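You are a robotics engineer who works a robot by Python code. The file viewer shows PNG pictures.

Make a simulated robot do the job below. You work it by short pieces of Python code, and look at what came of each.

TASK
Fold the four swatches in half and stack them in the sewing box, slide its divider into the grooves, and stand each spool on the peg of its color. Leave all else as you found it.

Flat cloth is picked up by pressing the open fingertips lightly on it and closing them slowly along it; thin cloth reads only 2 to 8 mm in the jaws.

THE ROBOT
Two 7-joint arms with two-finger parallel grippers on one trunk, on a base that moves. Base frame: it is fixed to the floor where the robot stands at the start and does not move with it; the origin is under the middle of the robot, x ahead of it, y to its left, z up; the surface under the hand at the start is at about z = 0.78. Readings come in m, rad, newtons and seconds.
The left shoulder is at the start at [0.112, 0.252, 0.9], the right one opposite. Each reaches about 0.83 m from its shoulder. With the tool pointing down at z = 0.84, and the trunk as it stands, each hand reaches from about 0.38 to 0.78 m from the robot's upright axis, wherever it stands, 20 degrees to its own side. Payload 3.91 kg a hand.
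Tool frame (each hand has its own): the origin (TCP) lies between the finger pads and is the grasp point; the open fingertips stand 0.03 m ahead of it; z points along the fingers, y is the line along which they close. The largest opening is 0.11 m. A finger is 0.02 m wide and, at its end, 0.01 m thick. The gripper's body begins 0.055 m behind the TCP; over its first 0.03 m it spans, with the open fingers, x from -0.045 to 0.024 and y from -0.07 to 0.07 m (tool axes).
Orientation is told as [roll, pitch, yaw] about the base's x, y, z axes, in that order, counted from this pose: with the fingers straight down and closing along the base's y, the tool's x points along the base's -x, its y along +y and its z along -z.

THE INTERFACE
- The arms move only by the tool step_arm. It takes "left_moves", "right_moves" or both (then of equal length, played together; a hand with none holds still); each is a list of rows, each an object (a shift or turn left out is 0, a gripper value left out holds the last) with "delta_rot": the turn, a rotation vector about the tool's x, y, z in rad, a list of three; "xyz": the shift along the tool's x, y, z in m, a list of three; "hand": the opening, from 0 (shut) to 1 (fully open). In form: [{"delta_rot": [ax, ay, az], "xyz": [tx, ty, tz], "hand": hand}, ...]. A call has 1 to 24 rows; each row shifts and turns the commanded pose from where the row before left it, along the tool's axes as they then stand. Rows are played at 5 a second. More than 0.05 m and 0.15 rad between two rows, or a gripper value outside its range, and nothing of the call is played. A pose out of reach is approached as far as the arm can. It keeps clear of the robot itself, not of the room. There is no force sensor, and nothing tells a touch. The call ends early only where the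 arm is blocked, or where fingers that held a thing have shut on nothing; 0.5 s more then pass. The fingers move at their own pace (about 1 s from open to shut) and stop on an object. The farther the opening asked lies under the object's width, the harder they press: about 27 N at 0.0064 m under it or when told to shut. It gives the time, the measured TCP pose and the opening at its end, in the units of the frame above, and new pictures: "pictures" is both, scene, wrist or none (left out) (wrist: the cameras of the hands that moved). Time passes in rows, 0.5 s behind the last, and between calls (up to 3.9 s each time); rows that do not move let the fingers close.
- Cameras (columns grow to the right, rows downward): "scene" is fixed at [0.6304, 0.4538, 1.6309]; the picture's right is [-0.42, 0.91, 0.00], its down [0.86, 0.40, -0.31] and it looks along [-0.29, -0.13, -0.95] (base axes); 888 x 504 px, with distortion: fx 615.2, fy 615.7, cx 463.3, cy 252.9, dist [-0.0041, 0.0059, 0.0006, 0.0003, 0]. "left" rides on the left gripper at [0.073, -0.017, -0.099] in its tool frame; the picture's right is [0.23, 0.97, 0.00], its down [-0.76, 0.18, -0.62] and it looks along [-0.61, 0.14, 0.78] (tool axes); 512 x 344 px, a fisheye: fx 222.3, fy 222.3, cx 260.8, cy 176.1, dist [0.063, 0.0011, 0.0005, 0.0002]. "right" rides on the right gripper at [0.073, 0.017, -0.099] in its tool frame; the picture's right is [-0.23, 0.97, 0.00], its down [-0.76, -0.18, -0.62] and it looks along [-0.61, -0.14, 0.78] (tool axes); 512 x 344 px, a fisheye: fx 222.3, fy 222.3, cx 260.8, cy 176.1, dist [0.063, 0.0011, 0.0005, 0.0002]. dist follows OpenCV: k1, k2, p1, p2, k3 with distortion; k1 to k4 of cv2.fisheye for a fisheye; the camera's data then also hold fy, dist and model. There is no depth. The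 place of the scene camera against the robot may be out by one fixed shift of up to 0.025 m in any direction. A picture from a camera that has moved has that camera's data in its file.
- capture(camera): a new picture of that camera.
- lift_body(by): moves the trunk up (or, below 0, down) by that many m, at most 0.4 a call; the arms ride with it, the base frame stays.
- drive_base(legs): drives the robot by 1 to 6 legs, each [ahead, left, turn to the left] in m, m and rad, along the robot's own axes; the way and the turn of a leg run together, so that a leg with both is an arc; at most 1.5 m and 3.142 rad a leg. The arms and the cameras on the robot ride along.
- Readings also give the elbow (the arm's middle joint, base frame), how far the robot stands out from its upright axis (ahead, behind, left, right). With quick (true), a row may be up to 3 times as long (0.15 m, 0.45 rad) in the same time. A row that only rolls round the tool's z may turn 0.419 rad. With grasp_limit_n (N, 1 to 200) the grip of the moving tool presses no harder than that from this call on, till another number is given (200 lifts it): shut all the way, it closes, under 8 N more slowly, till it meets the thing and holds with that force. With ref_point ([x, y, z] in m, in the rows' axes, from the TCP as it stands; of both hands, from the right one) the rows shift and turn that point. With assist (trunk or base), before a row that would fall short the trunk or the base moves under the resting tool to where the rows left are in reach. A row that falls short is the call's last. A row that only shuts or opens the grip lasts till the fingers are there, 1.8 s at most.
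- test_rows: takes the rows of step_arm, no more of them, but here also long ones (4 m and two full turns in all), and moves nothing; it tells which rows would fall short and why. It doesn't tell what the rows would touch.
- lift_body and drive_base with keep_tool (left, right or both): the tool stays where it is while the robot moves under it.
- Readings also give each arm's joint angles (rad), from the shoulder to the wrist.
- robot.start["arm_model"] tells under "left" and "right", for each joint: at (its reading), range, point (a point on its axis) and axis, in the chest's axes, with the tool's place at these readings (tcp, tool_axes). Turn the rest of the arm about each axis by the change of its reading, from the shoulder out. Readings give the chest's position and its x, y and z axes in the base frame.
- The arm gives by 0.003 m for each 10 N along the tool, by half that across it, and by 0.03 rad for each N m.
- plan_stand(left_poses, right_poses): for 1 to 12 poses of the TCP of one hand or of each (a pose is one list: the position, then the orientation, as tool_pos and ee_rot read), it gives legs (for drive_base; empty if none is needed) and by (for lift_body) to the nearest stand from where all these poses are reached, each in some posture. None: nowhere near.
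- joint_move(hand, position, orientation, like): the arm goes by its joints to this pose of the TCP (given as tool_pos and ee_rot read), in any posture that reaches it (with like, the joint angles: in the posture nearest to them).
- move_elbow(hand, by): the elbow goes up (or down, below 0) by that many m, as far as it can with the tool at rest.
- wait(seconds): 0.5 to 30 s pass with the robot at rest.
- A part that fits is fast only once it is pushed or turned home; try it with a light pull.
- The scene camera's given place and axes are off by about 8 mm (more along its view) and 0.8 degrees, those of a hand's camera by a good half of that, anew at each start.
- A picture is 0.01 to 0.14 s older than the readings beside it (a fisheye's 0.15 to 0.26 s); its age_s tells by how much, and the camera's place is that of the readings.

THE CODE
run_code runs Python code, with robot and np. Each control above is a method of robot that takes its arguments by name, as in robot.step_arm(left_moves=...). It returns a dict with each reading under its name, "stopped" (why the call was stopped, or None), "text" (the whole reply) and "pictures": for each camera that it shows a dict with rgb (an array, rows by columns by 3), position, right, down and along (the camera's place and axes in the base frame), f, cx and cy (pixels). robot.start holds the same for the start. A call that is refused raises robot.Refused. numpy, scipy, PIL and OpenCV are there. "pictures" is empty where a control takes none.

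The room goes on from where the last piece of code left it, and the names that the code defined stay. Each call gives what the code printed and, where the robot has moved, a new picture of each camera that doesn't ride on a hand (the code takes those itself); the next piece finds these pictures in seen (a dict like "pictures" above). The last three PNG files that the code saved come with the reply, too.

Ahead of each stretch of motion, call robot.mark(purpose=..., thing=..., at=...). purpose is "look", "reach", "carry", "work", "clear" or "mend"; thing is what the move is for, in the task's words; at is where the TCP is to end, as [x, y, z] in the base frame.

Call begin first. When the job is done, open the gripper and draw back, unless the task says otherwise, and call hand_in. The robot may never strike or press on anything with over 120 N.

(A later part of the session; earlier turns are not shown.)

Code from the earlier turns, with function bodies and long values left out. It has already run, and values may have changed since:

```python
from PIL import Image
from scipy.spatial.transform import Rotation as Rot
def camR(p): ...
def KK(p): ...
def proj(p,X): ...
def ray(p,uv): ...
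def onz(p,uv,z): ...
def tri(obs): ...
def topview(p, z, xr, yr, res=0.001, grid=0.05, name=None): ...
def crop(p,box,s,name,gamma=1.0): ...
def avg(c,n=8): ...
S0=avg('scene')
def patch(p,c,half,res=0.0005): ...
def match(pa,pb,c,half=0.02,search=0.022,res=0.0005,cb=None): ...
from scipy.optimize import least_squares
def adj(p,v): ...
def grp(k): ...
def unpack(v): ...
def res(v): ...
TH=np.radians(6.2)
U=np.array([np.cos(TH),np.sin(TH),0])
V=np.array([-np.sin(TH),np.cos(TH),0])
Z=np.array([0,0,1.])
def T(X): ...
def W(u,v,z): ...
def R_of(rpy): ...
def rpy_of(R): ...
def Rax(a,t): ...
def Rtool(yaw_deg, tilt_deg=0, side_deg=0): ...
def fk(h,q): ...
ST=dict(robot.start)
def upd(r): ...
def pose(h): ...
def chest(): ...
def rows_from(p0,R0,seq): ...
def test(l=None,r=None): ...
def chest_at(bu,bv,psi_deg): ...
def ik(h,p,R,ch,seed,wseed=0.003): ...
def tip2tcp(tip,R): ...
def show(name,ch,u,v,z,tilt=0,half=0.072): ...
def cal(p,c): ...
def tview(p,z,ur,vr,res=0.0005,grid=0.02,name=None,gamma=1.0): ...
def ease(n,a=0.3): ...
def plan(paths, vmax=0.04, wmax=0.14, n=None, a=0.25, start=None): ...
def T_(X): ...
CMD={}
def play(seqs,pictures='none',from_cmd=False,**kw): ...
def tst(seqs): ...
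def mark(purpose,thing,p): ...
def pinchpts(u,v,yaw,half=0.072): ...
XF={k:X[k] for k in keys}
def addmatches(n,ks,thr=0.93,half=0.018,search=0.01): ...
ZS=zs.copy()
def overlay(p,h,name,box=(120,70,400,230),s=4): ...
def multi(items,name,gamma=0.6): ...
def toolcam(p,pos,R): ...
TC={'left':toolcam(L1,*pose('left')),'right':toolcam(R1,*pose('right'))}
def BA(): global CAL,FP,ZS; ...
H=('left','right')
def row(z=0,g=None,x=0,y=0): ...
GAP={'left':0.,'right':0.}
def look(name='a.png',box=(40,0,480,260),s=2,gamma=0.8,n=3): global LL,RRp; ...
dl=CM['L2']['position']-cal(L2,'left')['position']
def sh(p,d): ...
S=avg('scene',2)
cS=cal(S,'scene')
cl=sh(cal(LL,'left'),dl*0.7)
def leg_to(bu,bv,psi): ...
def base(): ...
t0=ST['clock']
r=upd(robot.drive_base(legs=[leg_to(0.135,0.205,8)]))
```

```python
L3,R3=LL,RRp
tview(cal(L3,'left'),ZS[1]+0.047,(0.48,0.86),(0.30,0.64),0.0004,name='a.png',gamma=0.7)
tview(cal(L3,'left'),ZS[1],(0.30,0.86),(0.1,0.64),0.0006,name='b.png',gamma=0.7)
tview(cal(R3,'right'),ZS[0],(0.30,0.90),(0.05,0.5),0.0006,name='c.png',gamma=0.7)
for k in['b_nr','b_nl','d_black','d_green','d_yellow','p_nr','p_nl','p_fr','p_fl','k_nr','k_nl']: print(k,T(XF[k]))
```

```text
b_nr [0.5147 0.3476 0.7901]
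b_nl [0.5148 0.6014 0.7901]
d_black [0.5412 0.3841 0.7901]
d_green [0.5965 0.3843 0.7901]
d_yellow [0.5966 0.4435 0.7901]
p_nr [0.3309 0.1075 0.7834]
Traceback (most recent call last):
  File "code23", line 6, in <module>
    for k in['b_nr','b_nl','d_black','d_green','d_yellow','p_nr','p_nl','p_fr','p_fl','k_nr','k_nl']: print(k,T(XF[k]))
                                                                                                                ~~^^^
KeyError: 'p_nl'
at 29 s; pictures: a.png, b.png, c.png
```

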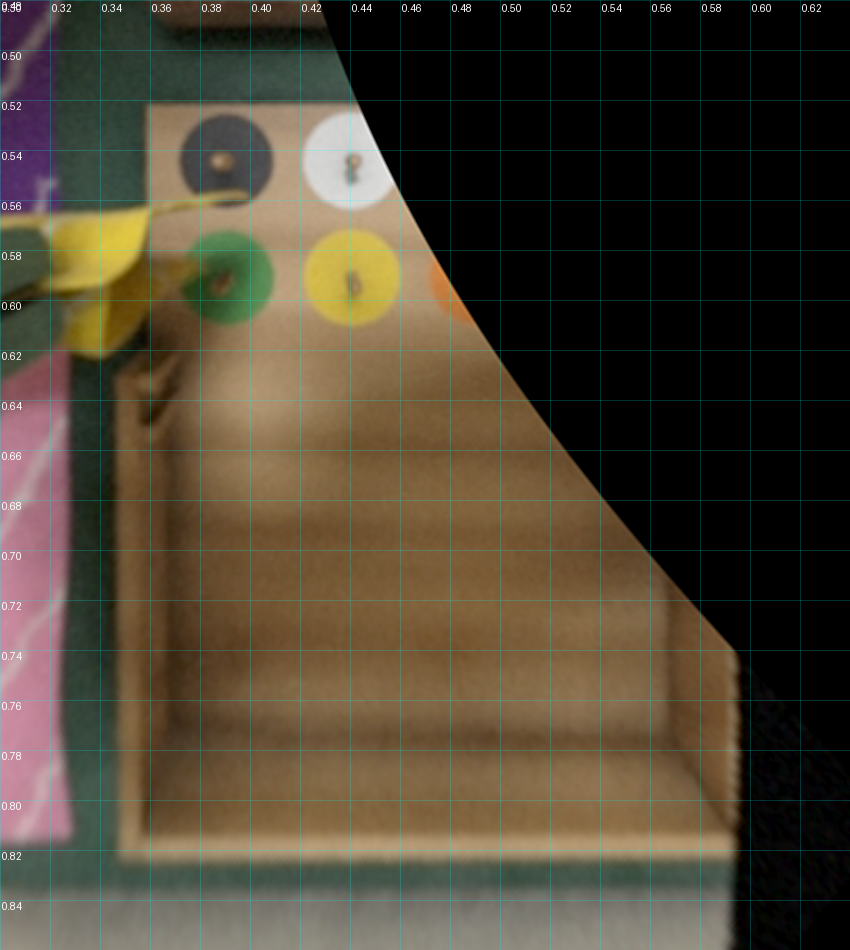

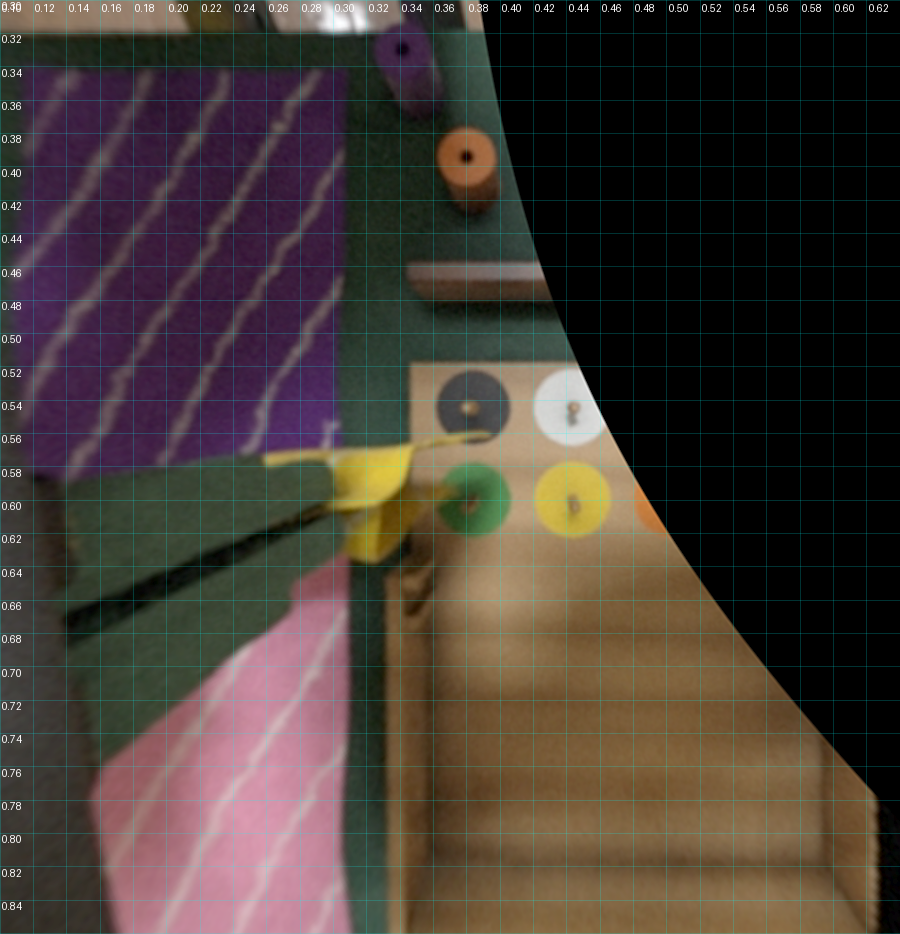

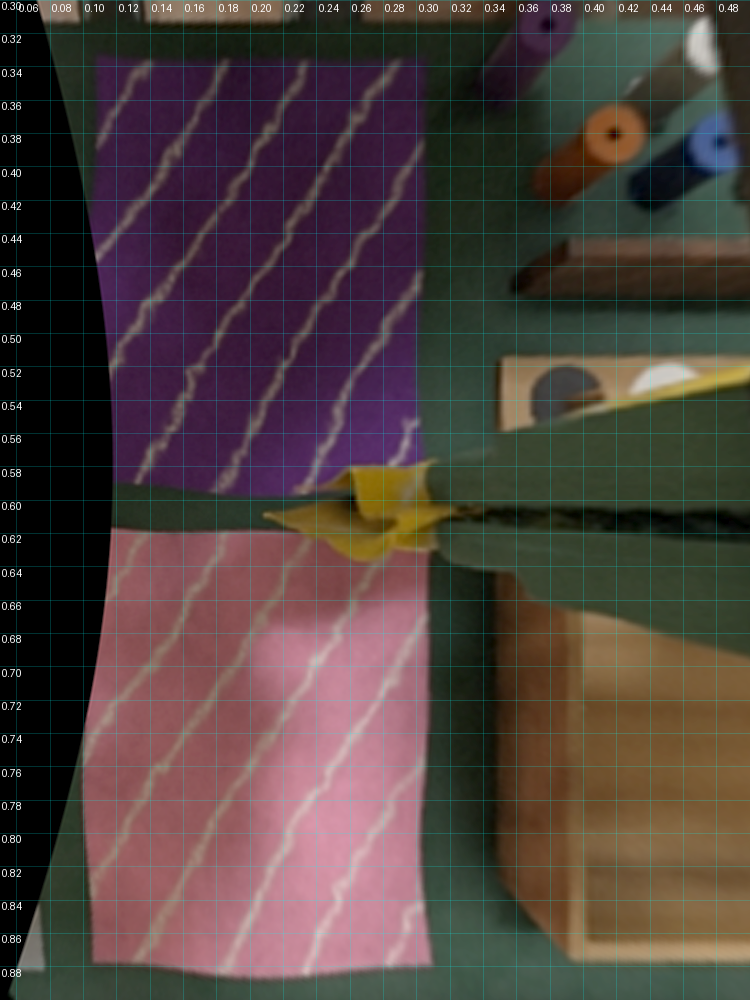

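```python
SG={'left':1,'right':-1};OFF={'left':np.array([0,0,-0.003]),'right':np.array([0,0,0.0015])}
def duo(u,v,z,tilt=0,yaw=0,half=0.072,g=None):
    out={}
    for h in H:
        Rz=Rax(Z,np.radians(yaw));R=Rz@Rtool(-90*SG[h],tilt)
        tip=W(u,v,z)+Rz@V*SG[h]*half+OFF[h]
        out[h]=(tip-0.03*R[:,2],R,g)
    return out
def duos(L): return {h:[d[h] for d in L] for h in H}
def nog(s): return {h:[(p,R,None) for p,R,g in w] for h,w in s.items()}
VC=0.4745
s=nog(plan(duos([duo(0.70,0.40,0.968,15,5),duo(0.778,VC,0.958,30),duo(0.787,VC,0.908,33)]),vmax=0.022,wmax=0.08))
full={h:s[h]+[d[h] for d in[duo(0.745,VC,0.858,32),duo(0.69,VC,0.801,30)]] for h in H}
print(len(s['left']),tst(full))
```

```text
19 right hand would fall short: row 13, 14, 15, 16, 17, 18, 19 (row 13: the arm would meet the robot's body; short by 0.011 m and 0.017 rad; the last pose is in reach with the trunk moved by 0.05 m; with assist the robot looks for a place from which the rows are in reach)
at 29 s; pictures: scene
```

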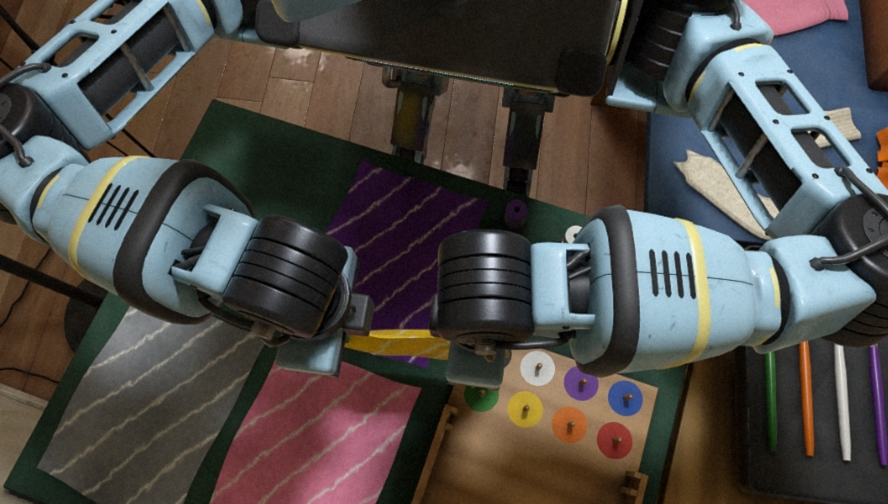

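```python
for t1 in(40,45,50):
    s=nog(plan(duos([duo(0.70,0.40,0.968,t1/2,5),duo(0.775,VC,0.955,t1),duo(0.783,VC,0.905,t1)]),vmax=0.022,wmax=0.08))
    full={h:s[h]+[d[h] for d in[duo(0.765,VC,0.88,t1-3),duo(0.745,VC,0.858,t1-7),duo(0.69,VC,0.801,30)]] for h in H}
    print(t1,len(s['left']),tst(full))
```

```text
40 19 every row is in reach
45 18 every row is in reach
50 17 every row is in reach
at 29 s; pictures: scene
```

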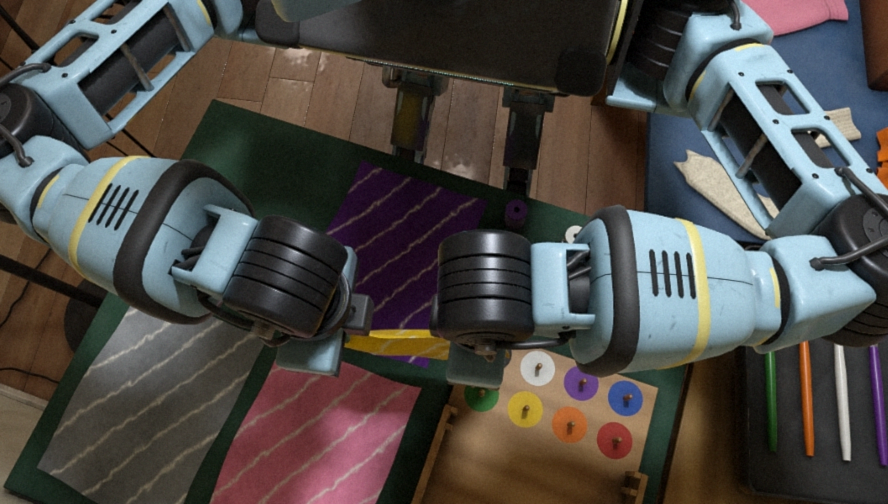

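```python
t1=42
s=nog(plan(duos([duo(0.70,0.40,0.968,t1/2,5),duo(0.772,VC,0.955,t1),duo(0.780,VC,0.908,t1)]),vmax=0.022,wmax=0.08))
mark('carry','yellow swatch',duo(0.69,VC,0.801,30)['left'][0])
r=play(s)
look(box=(0,0,512,260),gamma=0.7)
```

```text
left rows 18 at [0.7597 0.5463 0.9276] err mm [-0.2 -0.2  0.3] rot [ 0.001  0.002 -0.001] gap 0.0023 q [2.21, 0.857, -1.606, 1.714, 1.082, -1.052, -0.71]
right rows 18 at [0.7598 0.4027 0.932 ] err mm [-0.1  0.2  0.2] rot [-0.     0.004 -0.002] gap 0.0023 q [2.239, -0.215, -1.639, 1.031, 0.972, -1.424, -0.124]
at 34 s; pictures: scene
```

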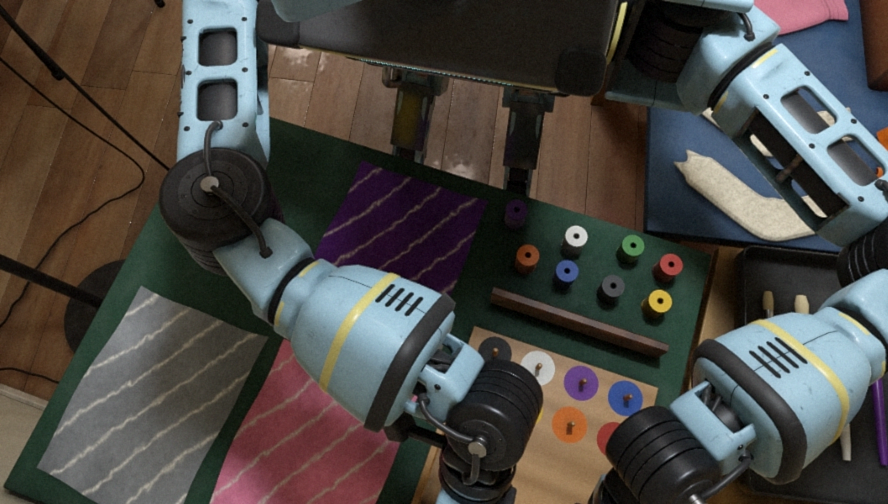

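```python
multi([(LL,(60,0,480,260),2),(RRp,(40,0,460,260),2)],'a.png',0.7)
```

```text
at 34 s; pictures: a.png
```

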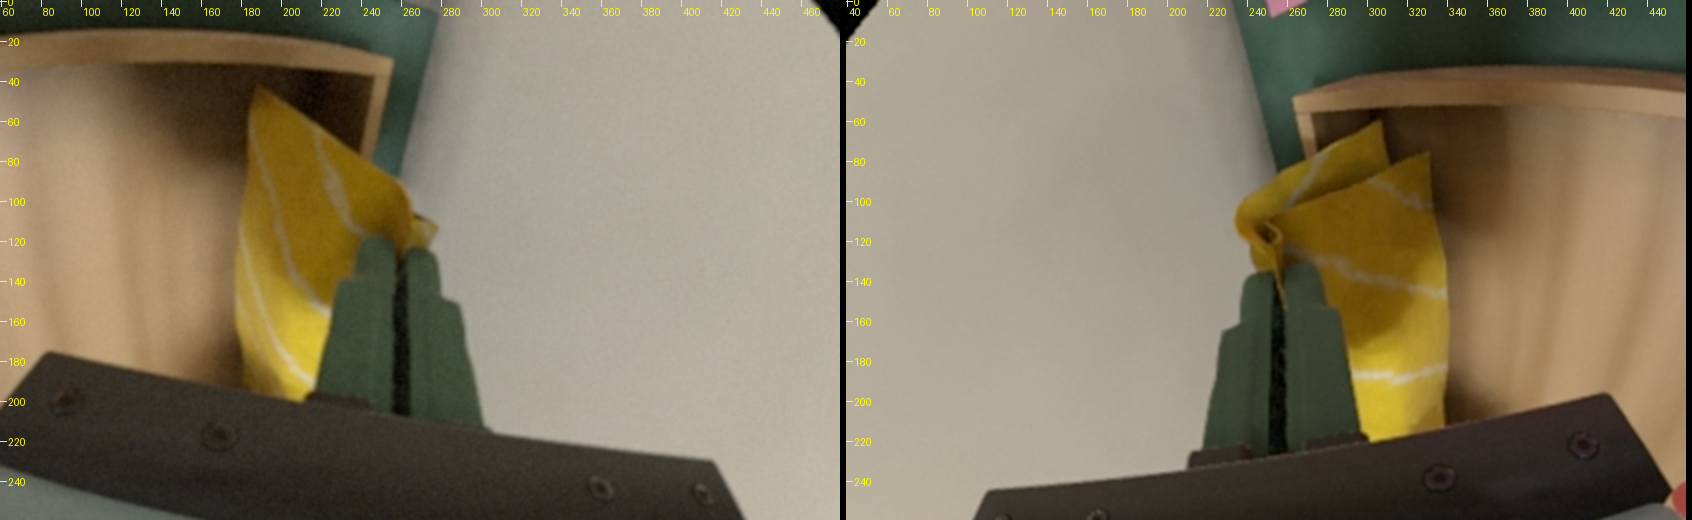

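```python
for z in(0.79,0.80,0.81,0.82):
    print(z,T(onz(cal(RRp,'right'),[(330.5,75),(307,59)],z)).tolist(),T(onz(cal(LL,'left'),[(188,42)],z)).tolist())
print('box corners',T(onz(cal(RRp,'right'),[(262.5,48),(272,56)],0.837)),T(onz(cal(LL,'left'),[(256,29.5),(246,37)],0.837)))
```

```text
0.79 [[0.7865, 0.3896, 0.79], [0.8112, 0.3728, 0.79]] [[0.7849, 0.5832, 0.79]]
0.8 [[0.7814, 0.3866, 0.8], [0.8049, 0.3707, 0.8]] [[0.78, 0.5846, 0.8]]
0.81 [[0.7764, 0.3836, 0.81], [0.7986, 0.3685, 0.81]] [[0.7751, 0.586, 0.81]]
0.82 [[0.7713, 0.3807, 0.82], [0.7924, 0.3663, 0.82]] [[0.7702, 0.5874, 0.82]]
box corners [[0.8255 0.35   0.837 ]
 [0.8167 0.3582 0.837 ]] [[0.8224 0.6053 0.837 ]
 [0.8135 0.5976 0.837 ]]
at 34 s; pictures: none, as the robot has not moved
```

```python
s=nog(plan(duos([duo(0.795,VC,0.897,46),duo(0.776,VC,0.883,44),duo(0.745,VC,0.858,38)]),vmax=0.012,wmax=0.05,start=CMD))
print(tst(s))
r=play(s,from_cmd=True)
def look(name='a.png',gamma=0.7,n=3):
    global LL,RRp
    LL=avg('left',n);RRp=avg('right',n);multi([(LL,(60,0,480,260),2),(RRp,(40,0,460,260),2)],name,gamma)
look()
```

```text
every row is in reach
left rows 8 at [0.726  0.5463 0.8789] err mm [-0.5 -0.2  0.3] rot [ 0.001 -0.002 -0.001] gap 0.0023 q [2.161, 0.913, -1.655, 1.819, 1.044, -1.049, -0.646]
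right rows 8 at [0.7258 0.4025 0.8833] err mm [-0.7 -0.   0.2] rot [-0.     0.003 -0.   ] gap 0.0023 q [2.162, -0.19, -1.648, 1.15, 0.956, -1.459, -0.035]
at 36 s; pictures: scene, a.png
```

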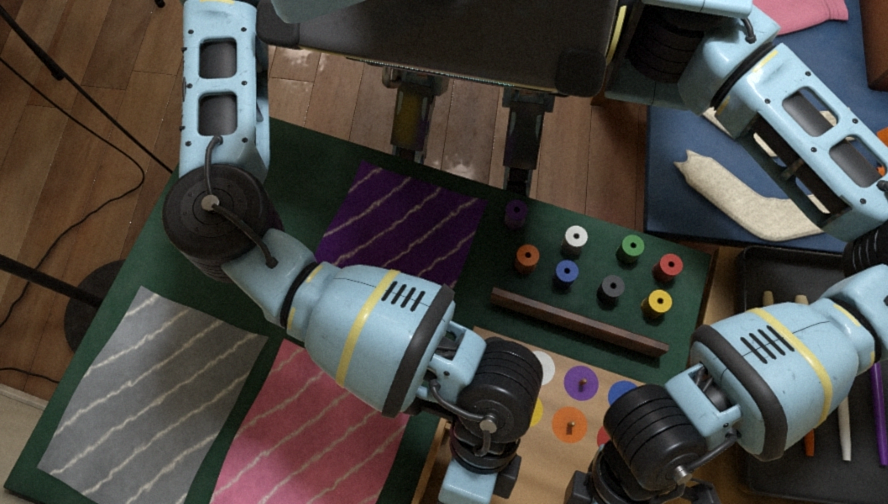

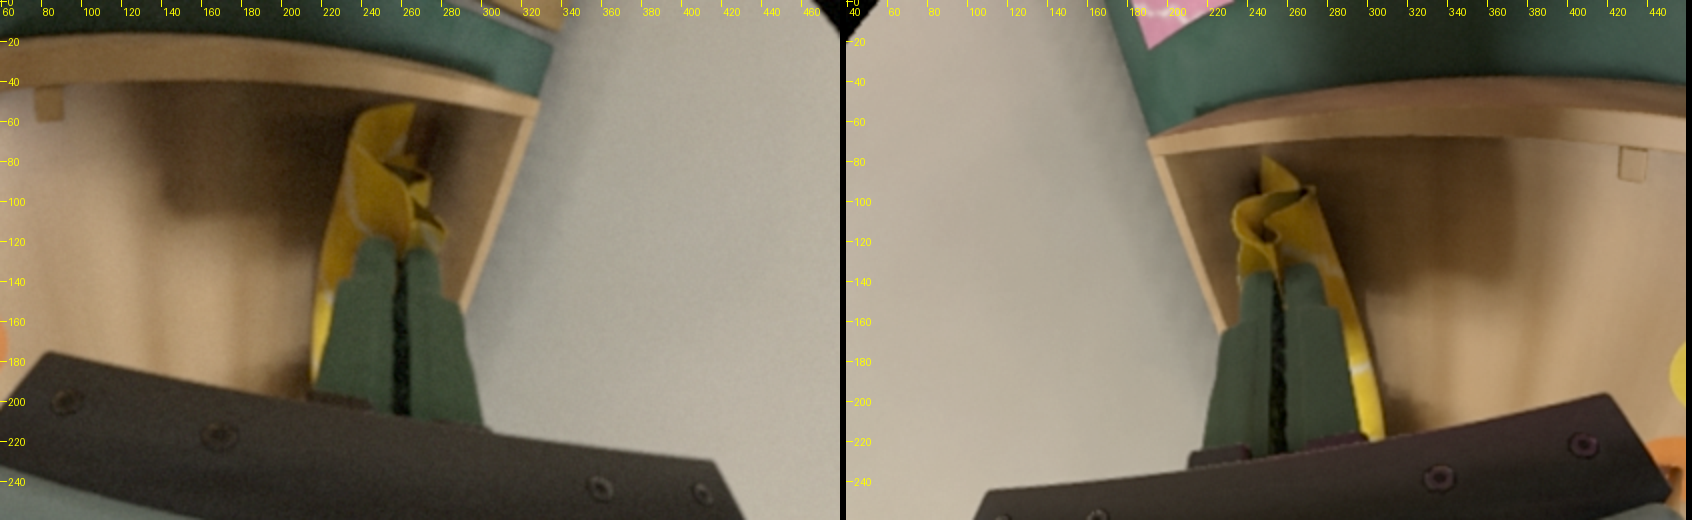

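```python
print(T(onz(cal(RRp,'right'),[(248,77.5)],0.792)).tolist(),T(onz(cal(LL,'left'),[(267,51)],0.792)).tolist())
s=nog(plan(duos([duo(0.712,VC,0.828,33),duo(0.687,VC,0.802,30)]),vmax=0.014,wmax=0.05,start=CMD))
r=play(s,from_cmd=True)
look()
```

```text
[[0.8043, 0.3751, 0.792]] [[0.794, 0.5889, 0.792]]
left rows 6 at [0.6719 0.5462 0.8252] err mm [-0.1 -0.3  0.2] rot [-0.004  0.001 -0.002] gap 0.0023 q [2.089, 0.979, -1.686, 1.932, 1.061, -1.093, -0.616]
right rows 6 at [0.6712 0.4027 0.8291] err mm [-0.8  0.2 -0.4] rot [-0.001 -0.003 -0.   ] gap 0.0023 q [2.075, -0.182, -1.663, 1.262, 1.0, -1.496, 0.061]
at 38 s; pictures: scene, a.png
```

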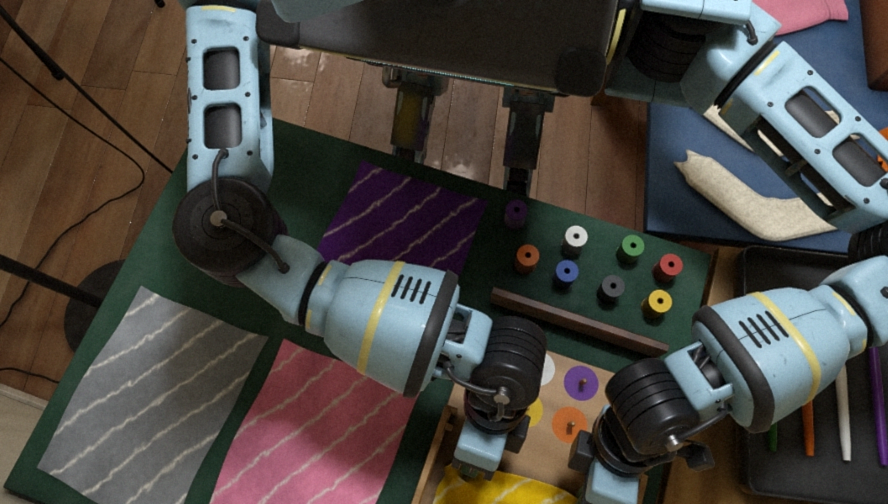

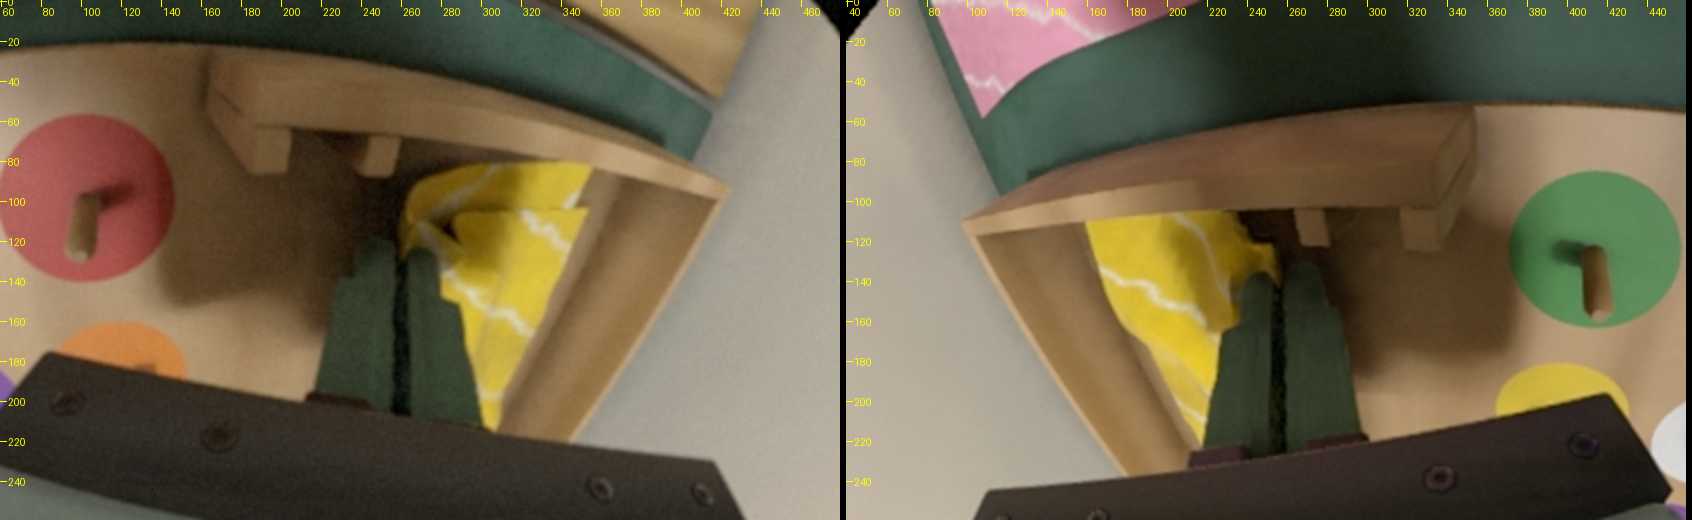

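```python
mark('clear','yellow swatch',duo(0.66,VC,0.875,15)['left'][0])
s0=duos([duo(0.686,VC,0.804,30,g=0.014/0.11),duo(0.684,VC,0.807,30,g=0.02/0.11)])
s1=plan(duos([duo(0.670,VC,0.832,28,g=0.026/0.11),duo(0.655,VC,0.885,12,g=0.036/0.11)]),vmax=0.02,wmax=0.08,start={h:s0[h][-1][:2] for h in H})
s={h:s0[h]+[(p,R,g) for (p,R,_),g in zip(s1[h],np.linspace(0.02,0.036,len(s1[h]))/0.11)] for h in H}
print(tst(s))
r=play(s,from_cmd=True)
look()
def boxview(name='b.png',z=0.793):
    a=tview(cal(RRp,'right'),z,(0.62,0.84),(0.33,0.53),0.0004,name='t1.bmp',gamma=0.7);b=tview(cal(LL,'left'),z,(0.62,0.84),(0.42,0.62),0.0004,name='t2.bmp',gamma=0.7)
    I=Image.new('RGB',(1010,550));I.paste(Image.open('t1.bmp'),(0,0));I.paste(Image.open('t2.bmp'),(510,0));I.save(name)
boxview()
```

```text
every row is in reach
left rows 7 at [0.649  0.5459 0.9117] err mm [ 0.2 -0.6  0.4] rot [ 0.002 -0.001 -0.003] gap 0.0364 q [2.295, 0.908, -1.63, 1.81, 1.527, -1.454, -0.803]
right rows 7 at [0.6479 0.4027 0.9168] err mm [-0.9  0.2  1. ] rot [-0.002  0.003  0.003] gap 0.0364 q [2.175, -0.199, -1.438, 1.134, 1.337, -1.676, -0.129]
at 40 s; pictures: scene, a.png, b.png
```

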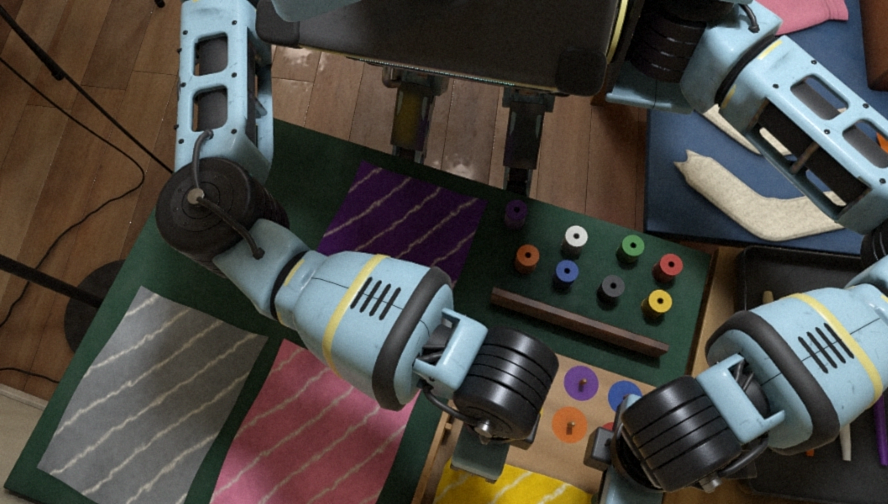

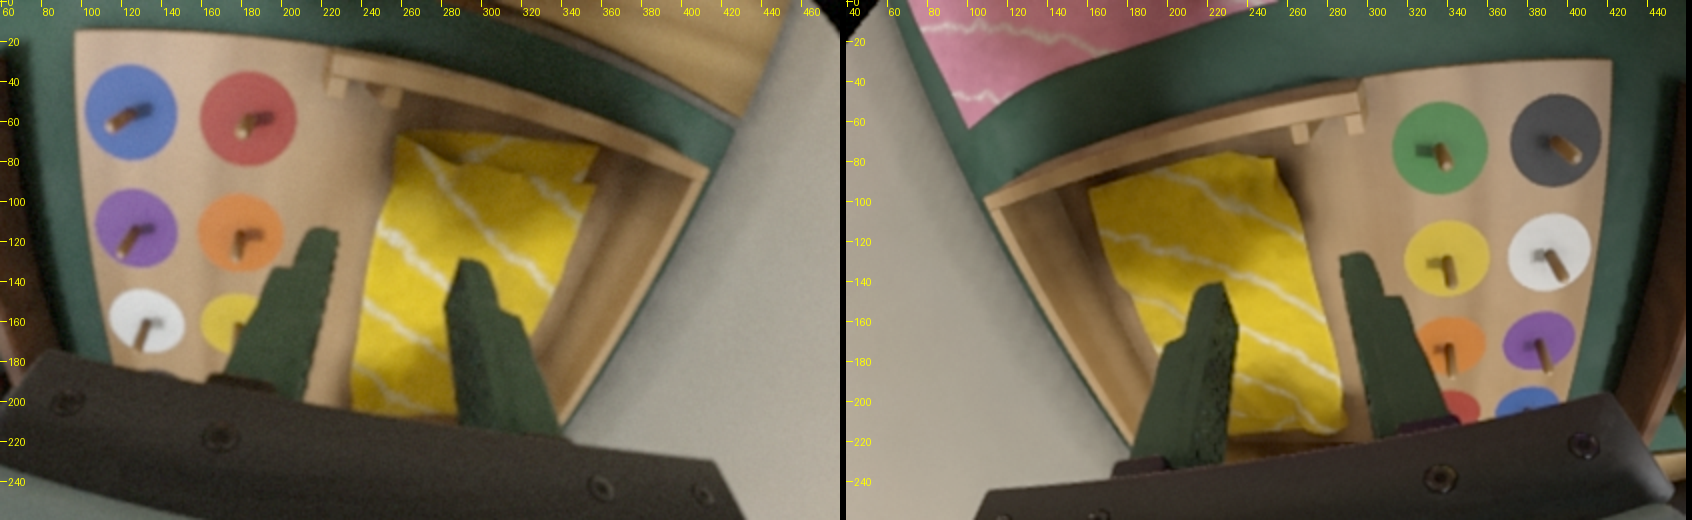

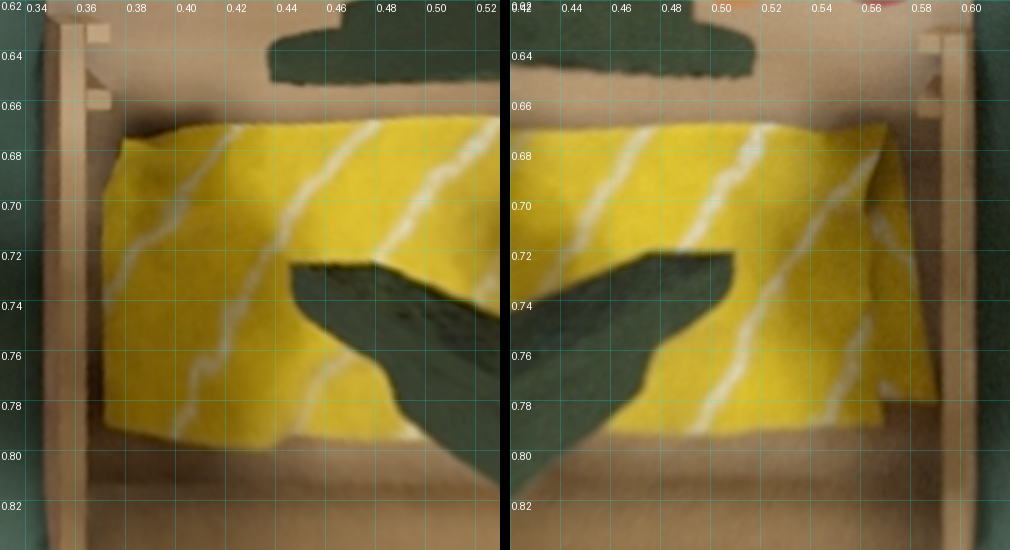

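```python
L4,R4=LL,RRp
G0=0.038/0.11
s=plan(duos([duo(0.53,0.30,0.885,3,g=G0),duo(0.463,0.204,0.815,0,-0.3,g=G0)]),vmax=0.035,wmax=0.1,start=CMD)
full={h:s[h]+[d[h] for d in[duo(0.463,0.204,0.782),duo(0.463,0.204,0.87),duo(0.50,0.23,0.965)]] for h in H}
print(len(s['left']),tst(full))
```

```text
11 every row is in reach
at 40 s; pictures: scene
```

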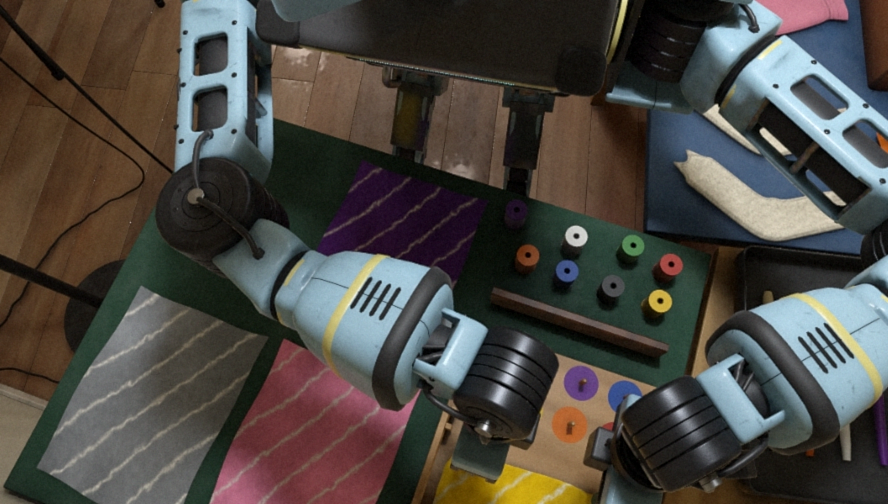

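```python
mark('reach','purple swatch',duo(0.463,0.204,0.783)['left'][0])
r=play(s,from_cmd=True)
look(n=4)
# locate a hand against the scene camera's picture of the flat table
def localize(p,h,ref,pts,z,half=0.016,search=0.012,thr=0.9):
    pb=cal(p,h);Xs=[];uvs=[]
    for u,v in pts:
        c=W(u,v,z);uv=proj(pb,c)[0]
        if not(10<uv[0]<500 and 10<uv[1]<230): continue
        uv,sc,Xm=match(ref,pb,c,half=half,search=search)
        if sc>thr and np.abs(Xm-c).max()<search-0.001: Xs.append(c);uvs.append(uv)
    Xs=np.array(Xs);uvs=np.array(uvs)
    def f(v): return np.r_[((proj(adj(pb,v),Xs)-uvs)/0.6).ravel(),v[:3]/0.005,v[3:]/0.006]
    so=least_squares(f,np.zeros(6),loss='soft_l1',x_scale=0.003);c=adj(pb,so.x)
    tc=cal(TC[h],h);Rt=camR(c)@camR(tc).T;pt=c['position']-Rt@tc['position']
    print(h,'n',len(Xs),'res',np.abs(so.fun[:-6]).reshape(-1,2).max(1).round(1),'true tip',T(pt+0.03*Rt[:,2]),'true-told mm',(T_(pt-pose(h)[0])*1000).round(1),'rot',Rot.from_matrix(Rt@pose(h)[1].T).as_rotvec().round(3))
    return c,pt,Rt
REF=cal(S0,'scene')
tview(REF,ZS[0],(0.31,0.90),(-0.15,0.33),0.0006,name='b.png')
```

```text
left rows 11 at [0.4626 0.2755 0.8418] err mm [-0.8 -0.5 -0.2] rot [0.004 0.    0.002] gap 0.0364 q [2.203, 0.309, -1.698, 2.201, 1.553, -1.452, 0.178]
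right rows 11 at [0.4616 0.1317 0.8462] err mm [-1.  -0.3 -0.3] rot [0.003 0.    0.002] gap 0.0364 q [2.026, 0.621, -1.531, 2.45, 1.489, -1.623, 0.396]
at 42 s; pictures: scene, a.png, b.png
```

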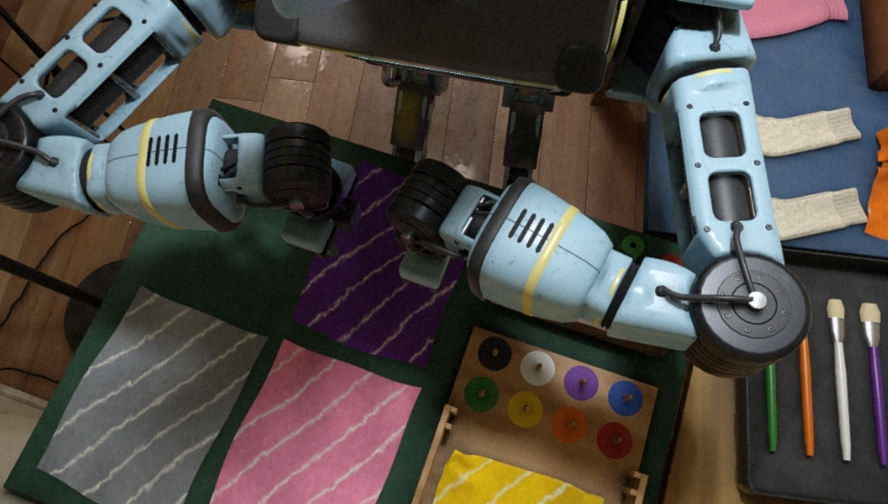

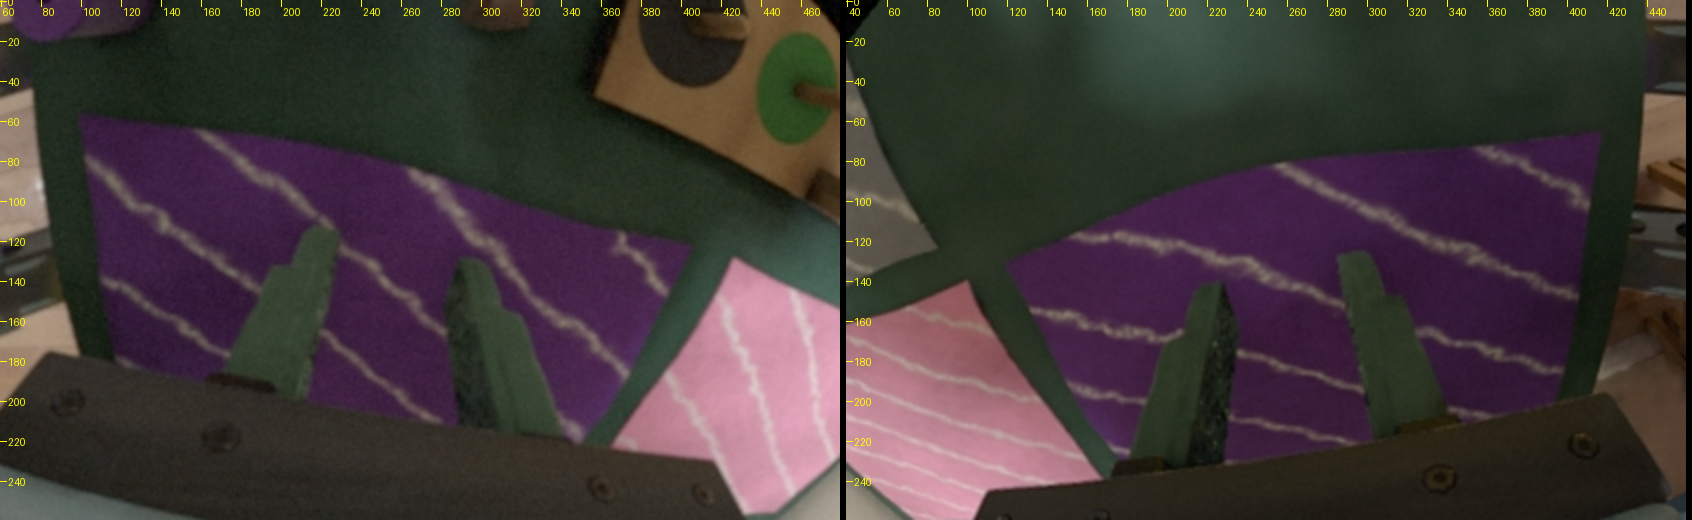

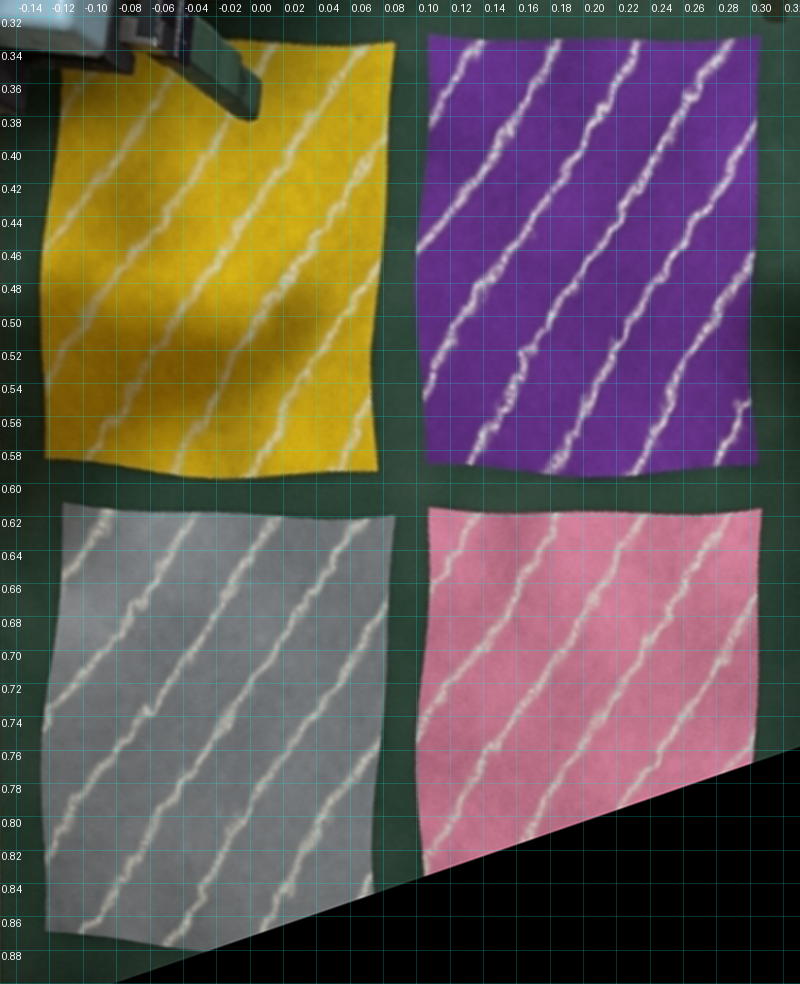

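```python
ptsP=[(0.331,0.1075),(0.383,0.108),(0.46,0.101),(0.548,0.104),(0.588,0.106),(0.589,0.133),(0.334,0.135),(0.334,0.183),(0.595,0.18),(0.615,0.108),(0.332,0.306),(0.334,0.287),(0.386,0.303),(0.464,0.302),(0.551,0.298),(0.589,0.304),(0.591,0.279),(0.615,0.307),(0.334,0.232),(0.596,0.228),(0.618,0.289)]
LOC={h:localize(p,h,REF,ptsP,ZS[0],half=0.012) for h,p in(('left',LL),('right',RRp))}
```

```text
left n 11 res [0.6 0.6 0.2 0.9 0.6 2.2 0.6 0.5 0.7 1.2 0.2] true tip [0.4608 0.2772 0.8164] true-told mm [-2.   1.5  4.6] rot [ 0.003 -0.007 -0.002]
right n 12 res [0.9 0.4 0.5 0.2 0.4 0.8 0.9 0.2 0.4 0.3 0.2 2.1] true tip [0.4653 0.1337 0.8184] true-told mm [3.7 1.9 2.2] rot [-0.001  0.002  0.003]
at 42 s; pictures: none, as the robot has not moved
```

```python
def touch(tg,press=0.0025):
    s={}
    for h in H:
        c,pt,Rt=LOC[h];tip=pt+0.03*Rt[:,2];d=W(*tg[h],ZS[0])-tip;p0,R0=CMD[h];dz=d[2];dxy=d*np.array([1,1,0])
        zs_=[dz*0.3,dz*0.65,dz+0.004,dz+0.001,dz-press*0.5,dz-press];fr=[0.4,0.8,1,1,1,1]
        s[h]=[(p0+dxy*f+Z*z,R0,None) for f,z in zip(fr,zs_)]
    return play(s,from_cmd=True)
r=touch({'left':(0.4628,0.275),'right':(0.4613,0.131)})
look()
```

```text
left rows 6 at [0.4653 0.2736 0.8091] err mm [-0.1 -0.3  2.6] rot [ 0.004 -0.002 -0.   ] gap 0.0364 q [2.142, 0.295, -1.756, 2.173, 1.464, -1.422, 0.175]
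right rows 6 at [0.4581 0.1296 0.8138] err mm [-0.6  0.2  4.8] rot [ 0.004 -0.005  0.002] gap 0.0364 q [1.957, 0.628, -1.595, 2.45, 1.367, -1.599, 0.391]
at 44 s; pictures: scene, a.png
```

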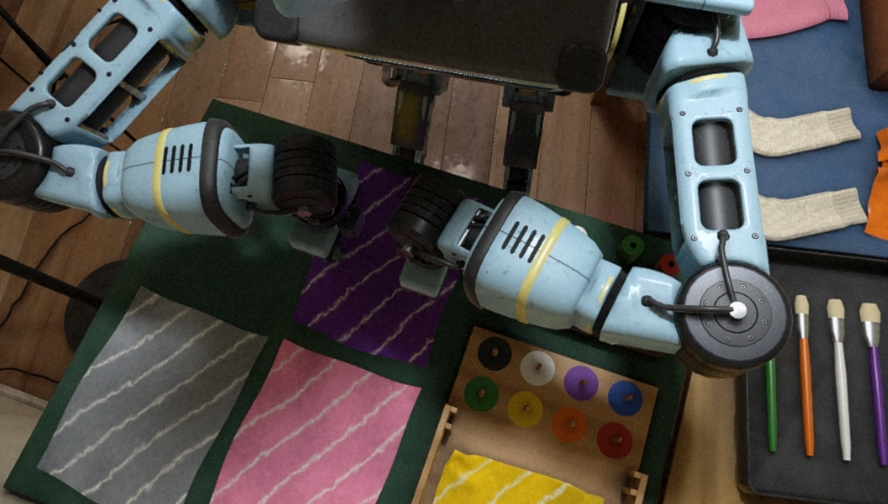

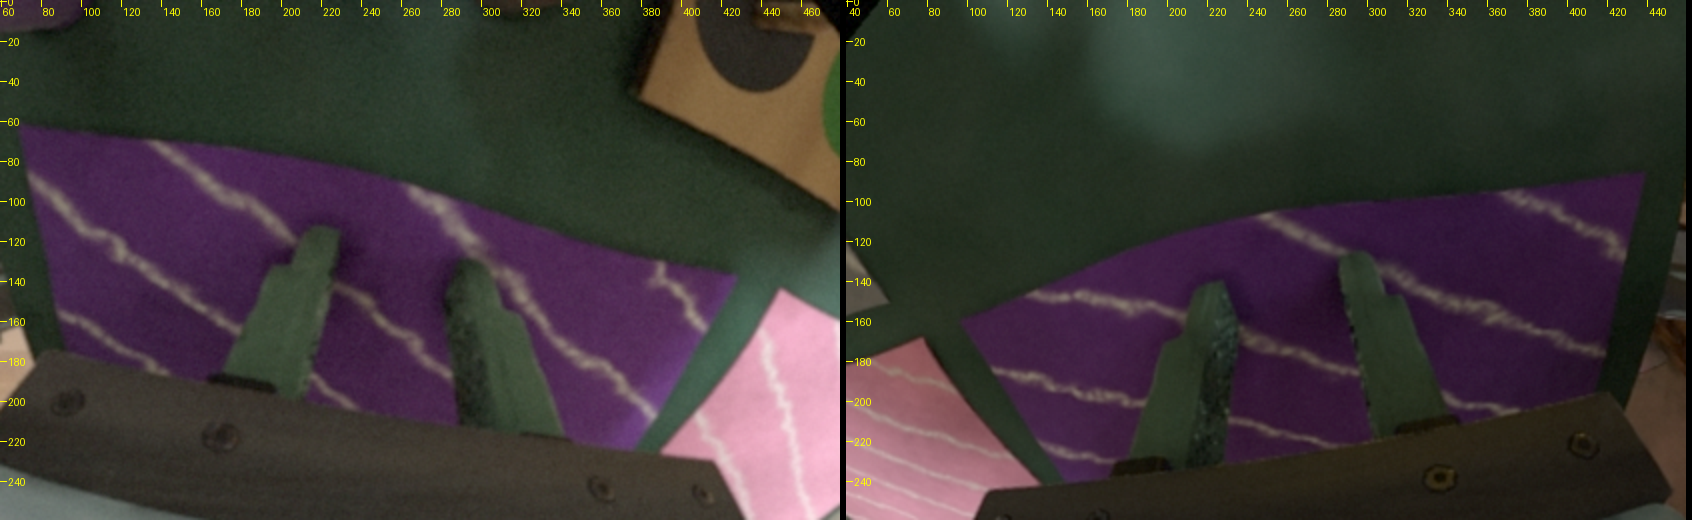

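```python
LOC={h:localize(p,h,REF,ptsP,ZS[0],half=0.012) for h,p in(('left',LL),('right',RRp))}
def pinch(dz,gs=(0.031,0.026,0.021,0.016,0.011,0.0,0.0),dxy=None):
    mv={}
    for h in H:
        d=Z*dz[h]+(0 if dxy is None else dxy[h]);dl_=CMD[h][1].T@d
        mv[h+'_moves']=[row(dl_[2],None,dl_[0],dl_[1])]+[row(0,x/0.11) for x in gs];CMD[h]=(CMD[h][0]+d,CMD[h][1]);GAP[h]=0.
    r=upd(robot.step_arm(**mv))
    for h in H: print(h,r['stopped'],T(pose(h)[0]),'give',(T_(pose(h)[0]-CMD[h][0])*1000).round(1),ST[h+'_finger_gap'])
mark('work','purple swatch',CMD['left'][0])
pinch({'left':0,'right':0.002})
look()
def pairview(ur,vr,vl,name='b.png',z=None):
    z=z or ZS[0]
    for h,p,rng,f in(('right',RRp,vr,'t1.bmp'),('left',LL,vl,'t2.bmp')):
        q=dict(p);q.update({k:LOC[h][0][k] for k in('position','right','down','along')});tview(q,z,ur,rng,0.0004,name=f,gamma=0.6)
    a,b=Image.open('t1.bmp'),Image.open('t2.bmp');I=Image.new('RGB',(a.width+b.width+8,a.height));I.paste(a,(0,0));I.paste(b,(a.width+8,0));I.save(name)
pairview((0.31,0.61),(0.08,0.23),(0.18,0.33))
```

```text
left n 10 res [0.8 0.6 0.5 0.6 0.  0.3 0.5 0.8 0.4 0.8] true tip [0.4623 0.2738 0.7831] true-told mm [-3.1  0.1  4. ] rot [ 0.002 -0.002 -0.001]
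right n 10 res [0.7 0.8 0.5 0.3 0.4 0.5 0.6 0.7 0.6 1. ] true tip [0.4594 0.1285 0.783 ] true-told mm [ 1.4 -1.1 -0.8] rot [-0.003  0.008  0.   ]
left None [0.465  0.2733 0.8091] give [-0.4 -0.6  2.6] 0.0025
right None [0.458  0.13   0.8139] give [-0.6  0.6  2.9] 0.003
at 51 s; pictures: scene, a.png, b.png
```

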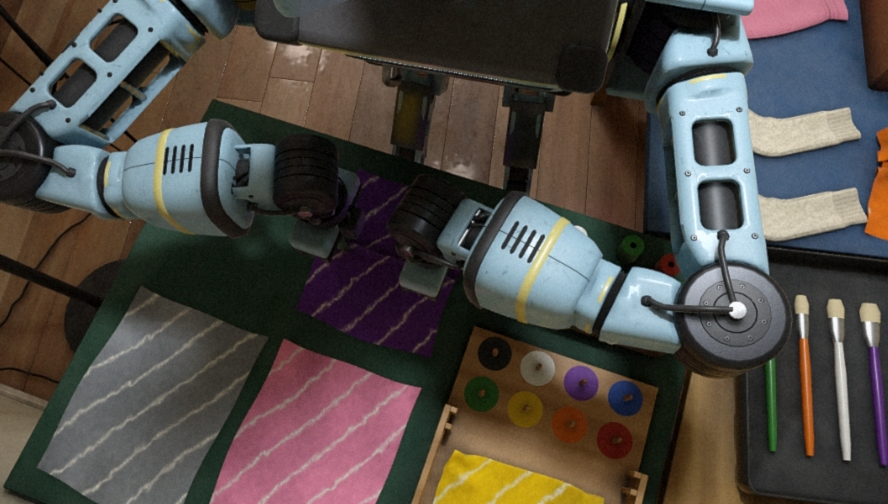

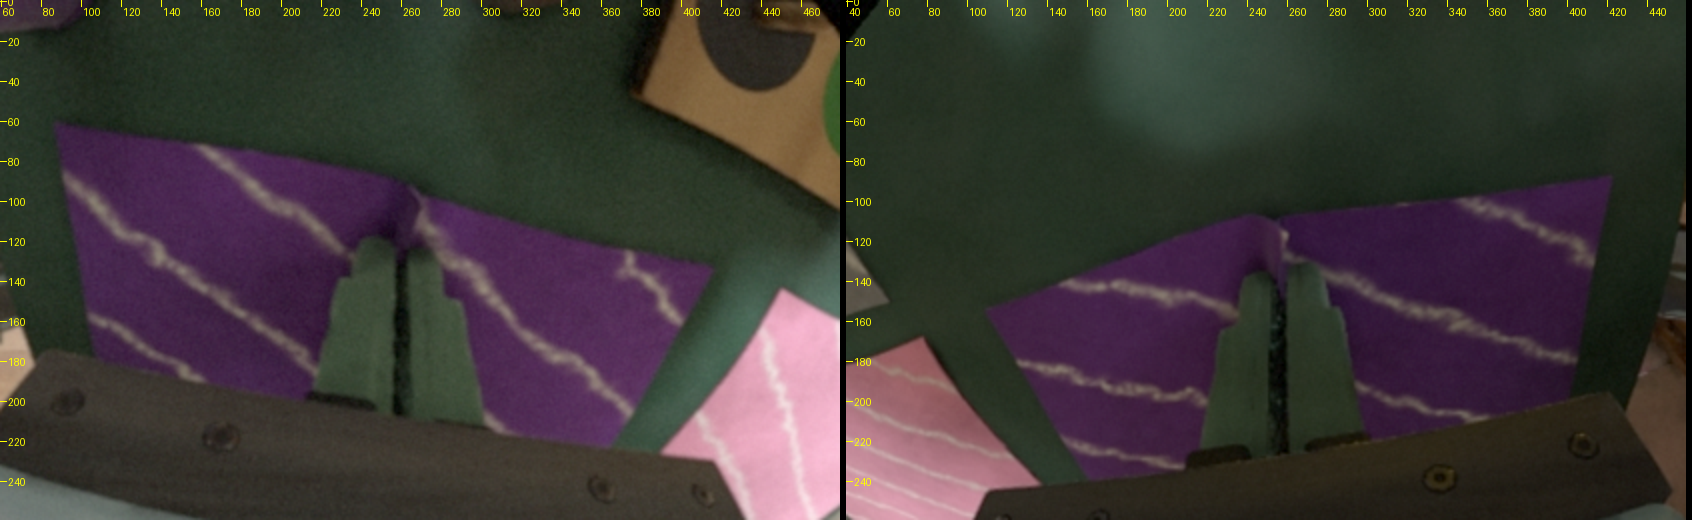

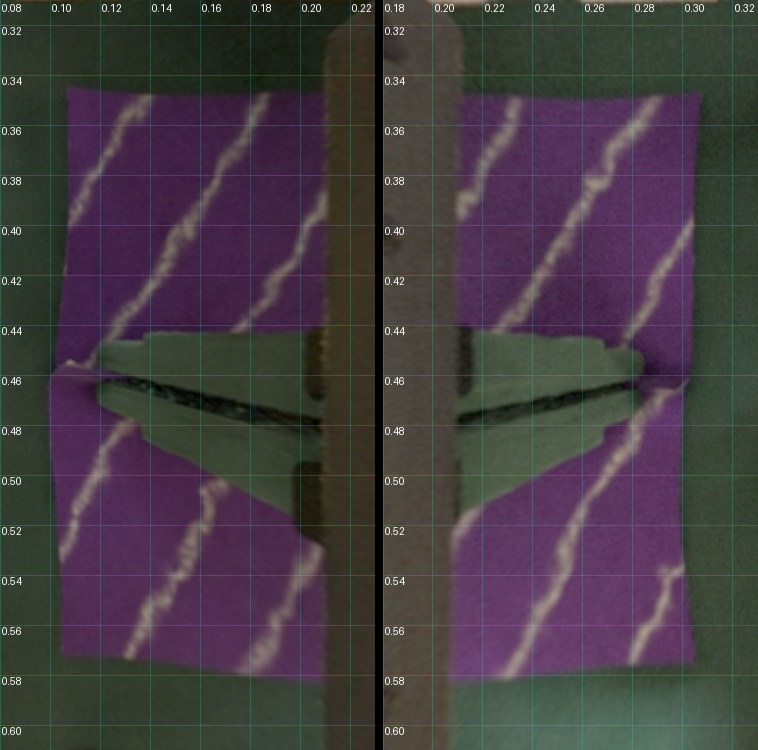

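```python
def locdiff(p,h,ref,pts,z,**kw):
    pb=cal(p,h);out=[]
    for u,v in pts:
        c=W(u,v,z);uv,sc,Xm=match(ref,pb,c,half=0.026,search=0.01)
        if sc>0.8: out.append(T_(c-Xm)[:2])
    return np.round(np.array(out)*1000,1).tolist()
discs=[(0.5412,0.3841),(0.5412,0.4436),(0.5412,0.503),(0.5412,0.5625),(0.5965,0.3843),(0.5965,0.4436),(0.5965,0.503),(0.5965,0.5625)]
print(locdiff(L4,'left',REF,discs,ZS[1]),locdiff(R4,'right',REF,discs,ZS[1]))
OFF={'left':np.array([0,0,-0.004])+0.002*U,'right':np.array([0,0,0.001])-0.001*U}
def carry_path(n_below,via):
    dz=0.003*n_below
    up={h:(CMD[h][0]+Z*0.10,CMD[h][1],None) for h in H}
    return nog(plan(duos([up]+via+[duo(0.775,VC,0.962,42),duo(0.790,VC,0.912+dz,45)]),vmax=0.028,wmax=0.09,start=CMD))
s=carry_path(1,[duo(0.50,0.235,0.962,3),duo(0.68,0.385,0.972,22)])
print(len(s['left']),tst(s))
```

```text
[[-3.5, -4.6], [-4.6, -5.0], [-4.4, -3.0], [-3.4, -3.2]] [[3.7, -2.9], [3.4, -5.9], [1.7, -2.7]]
27 every row is in reach
at 51 s; pictures: scene
```

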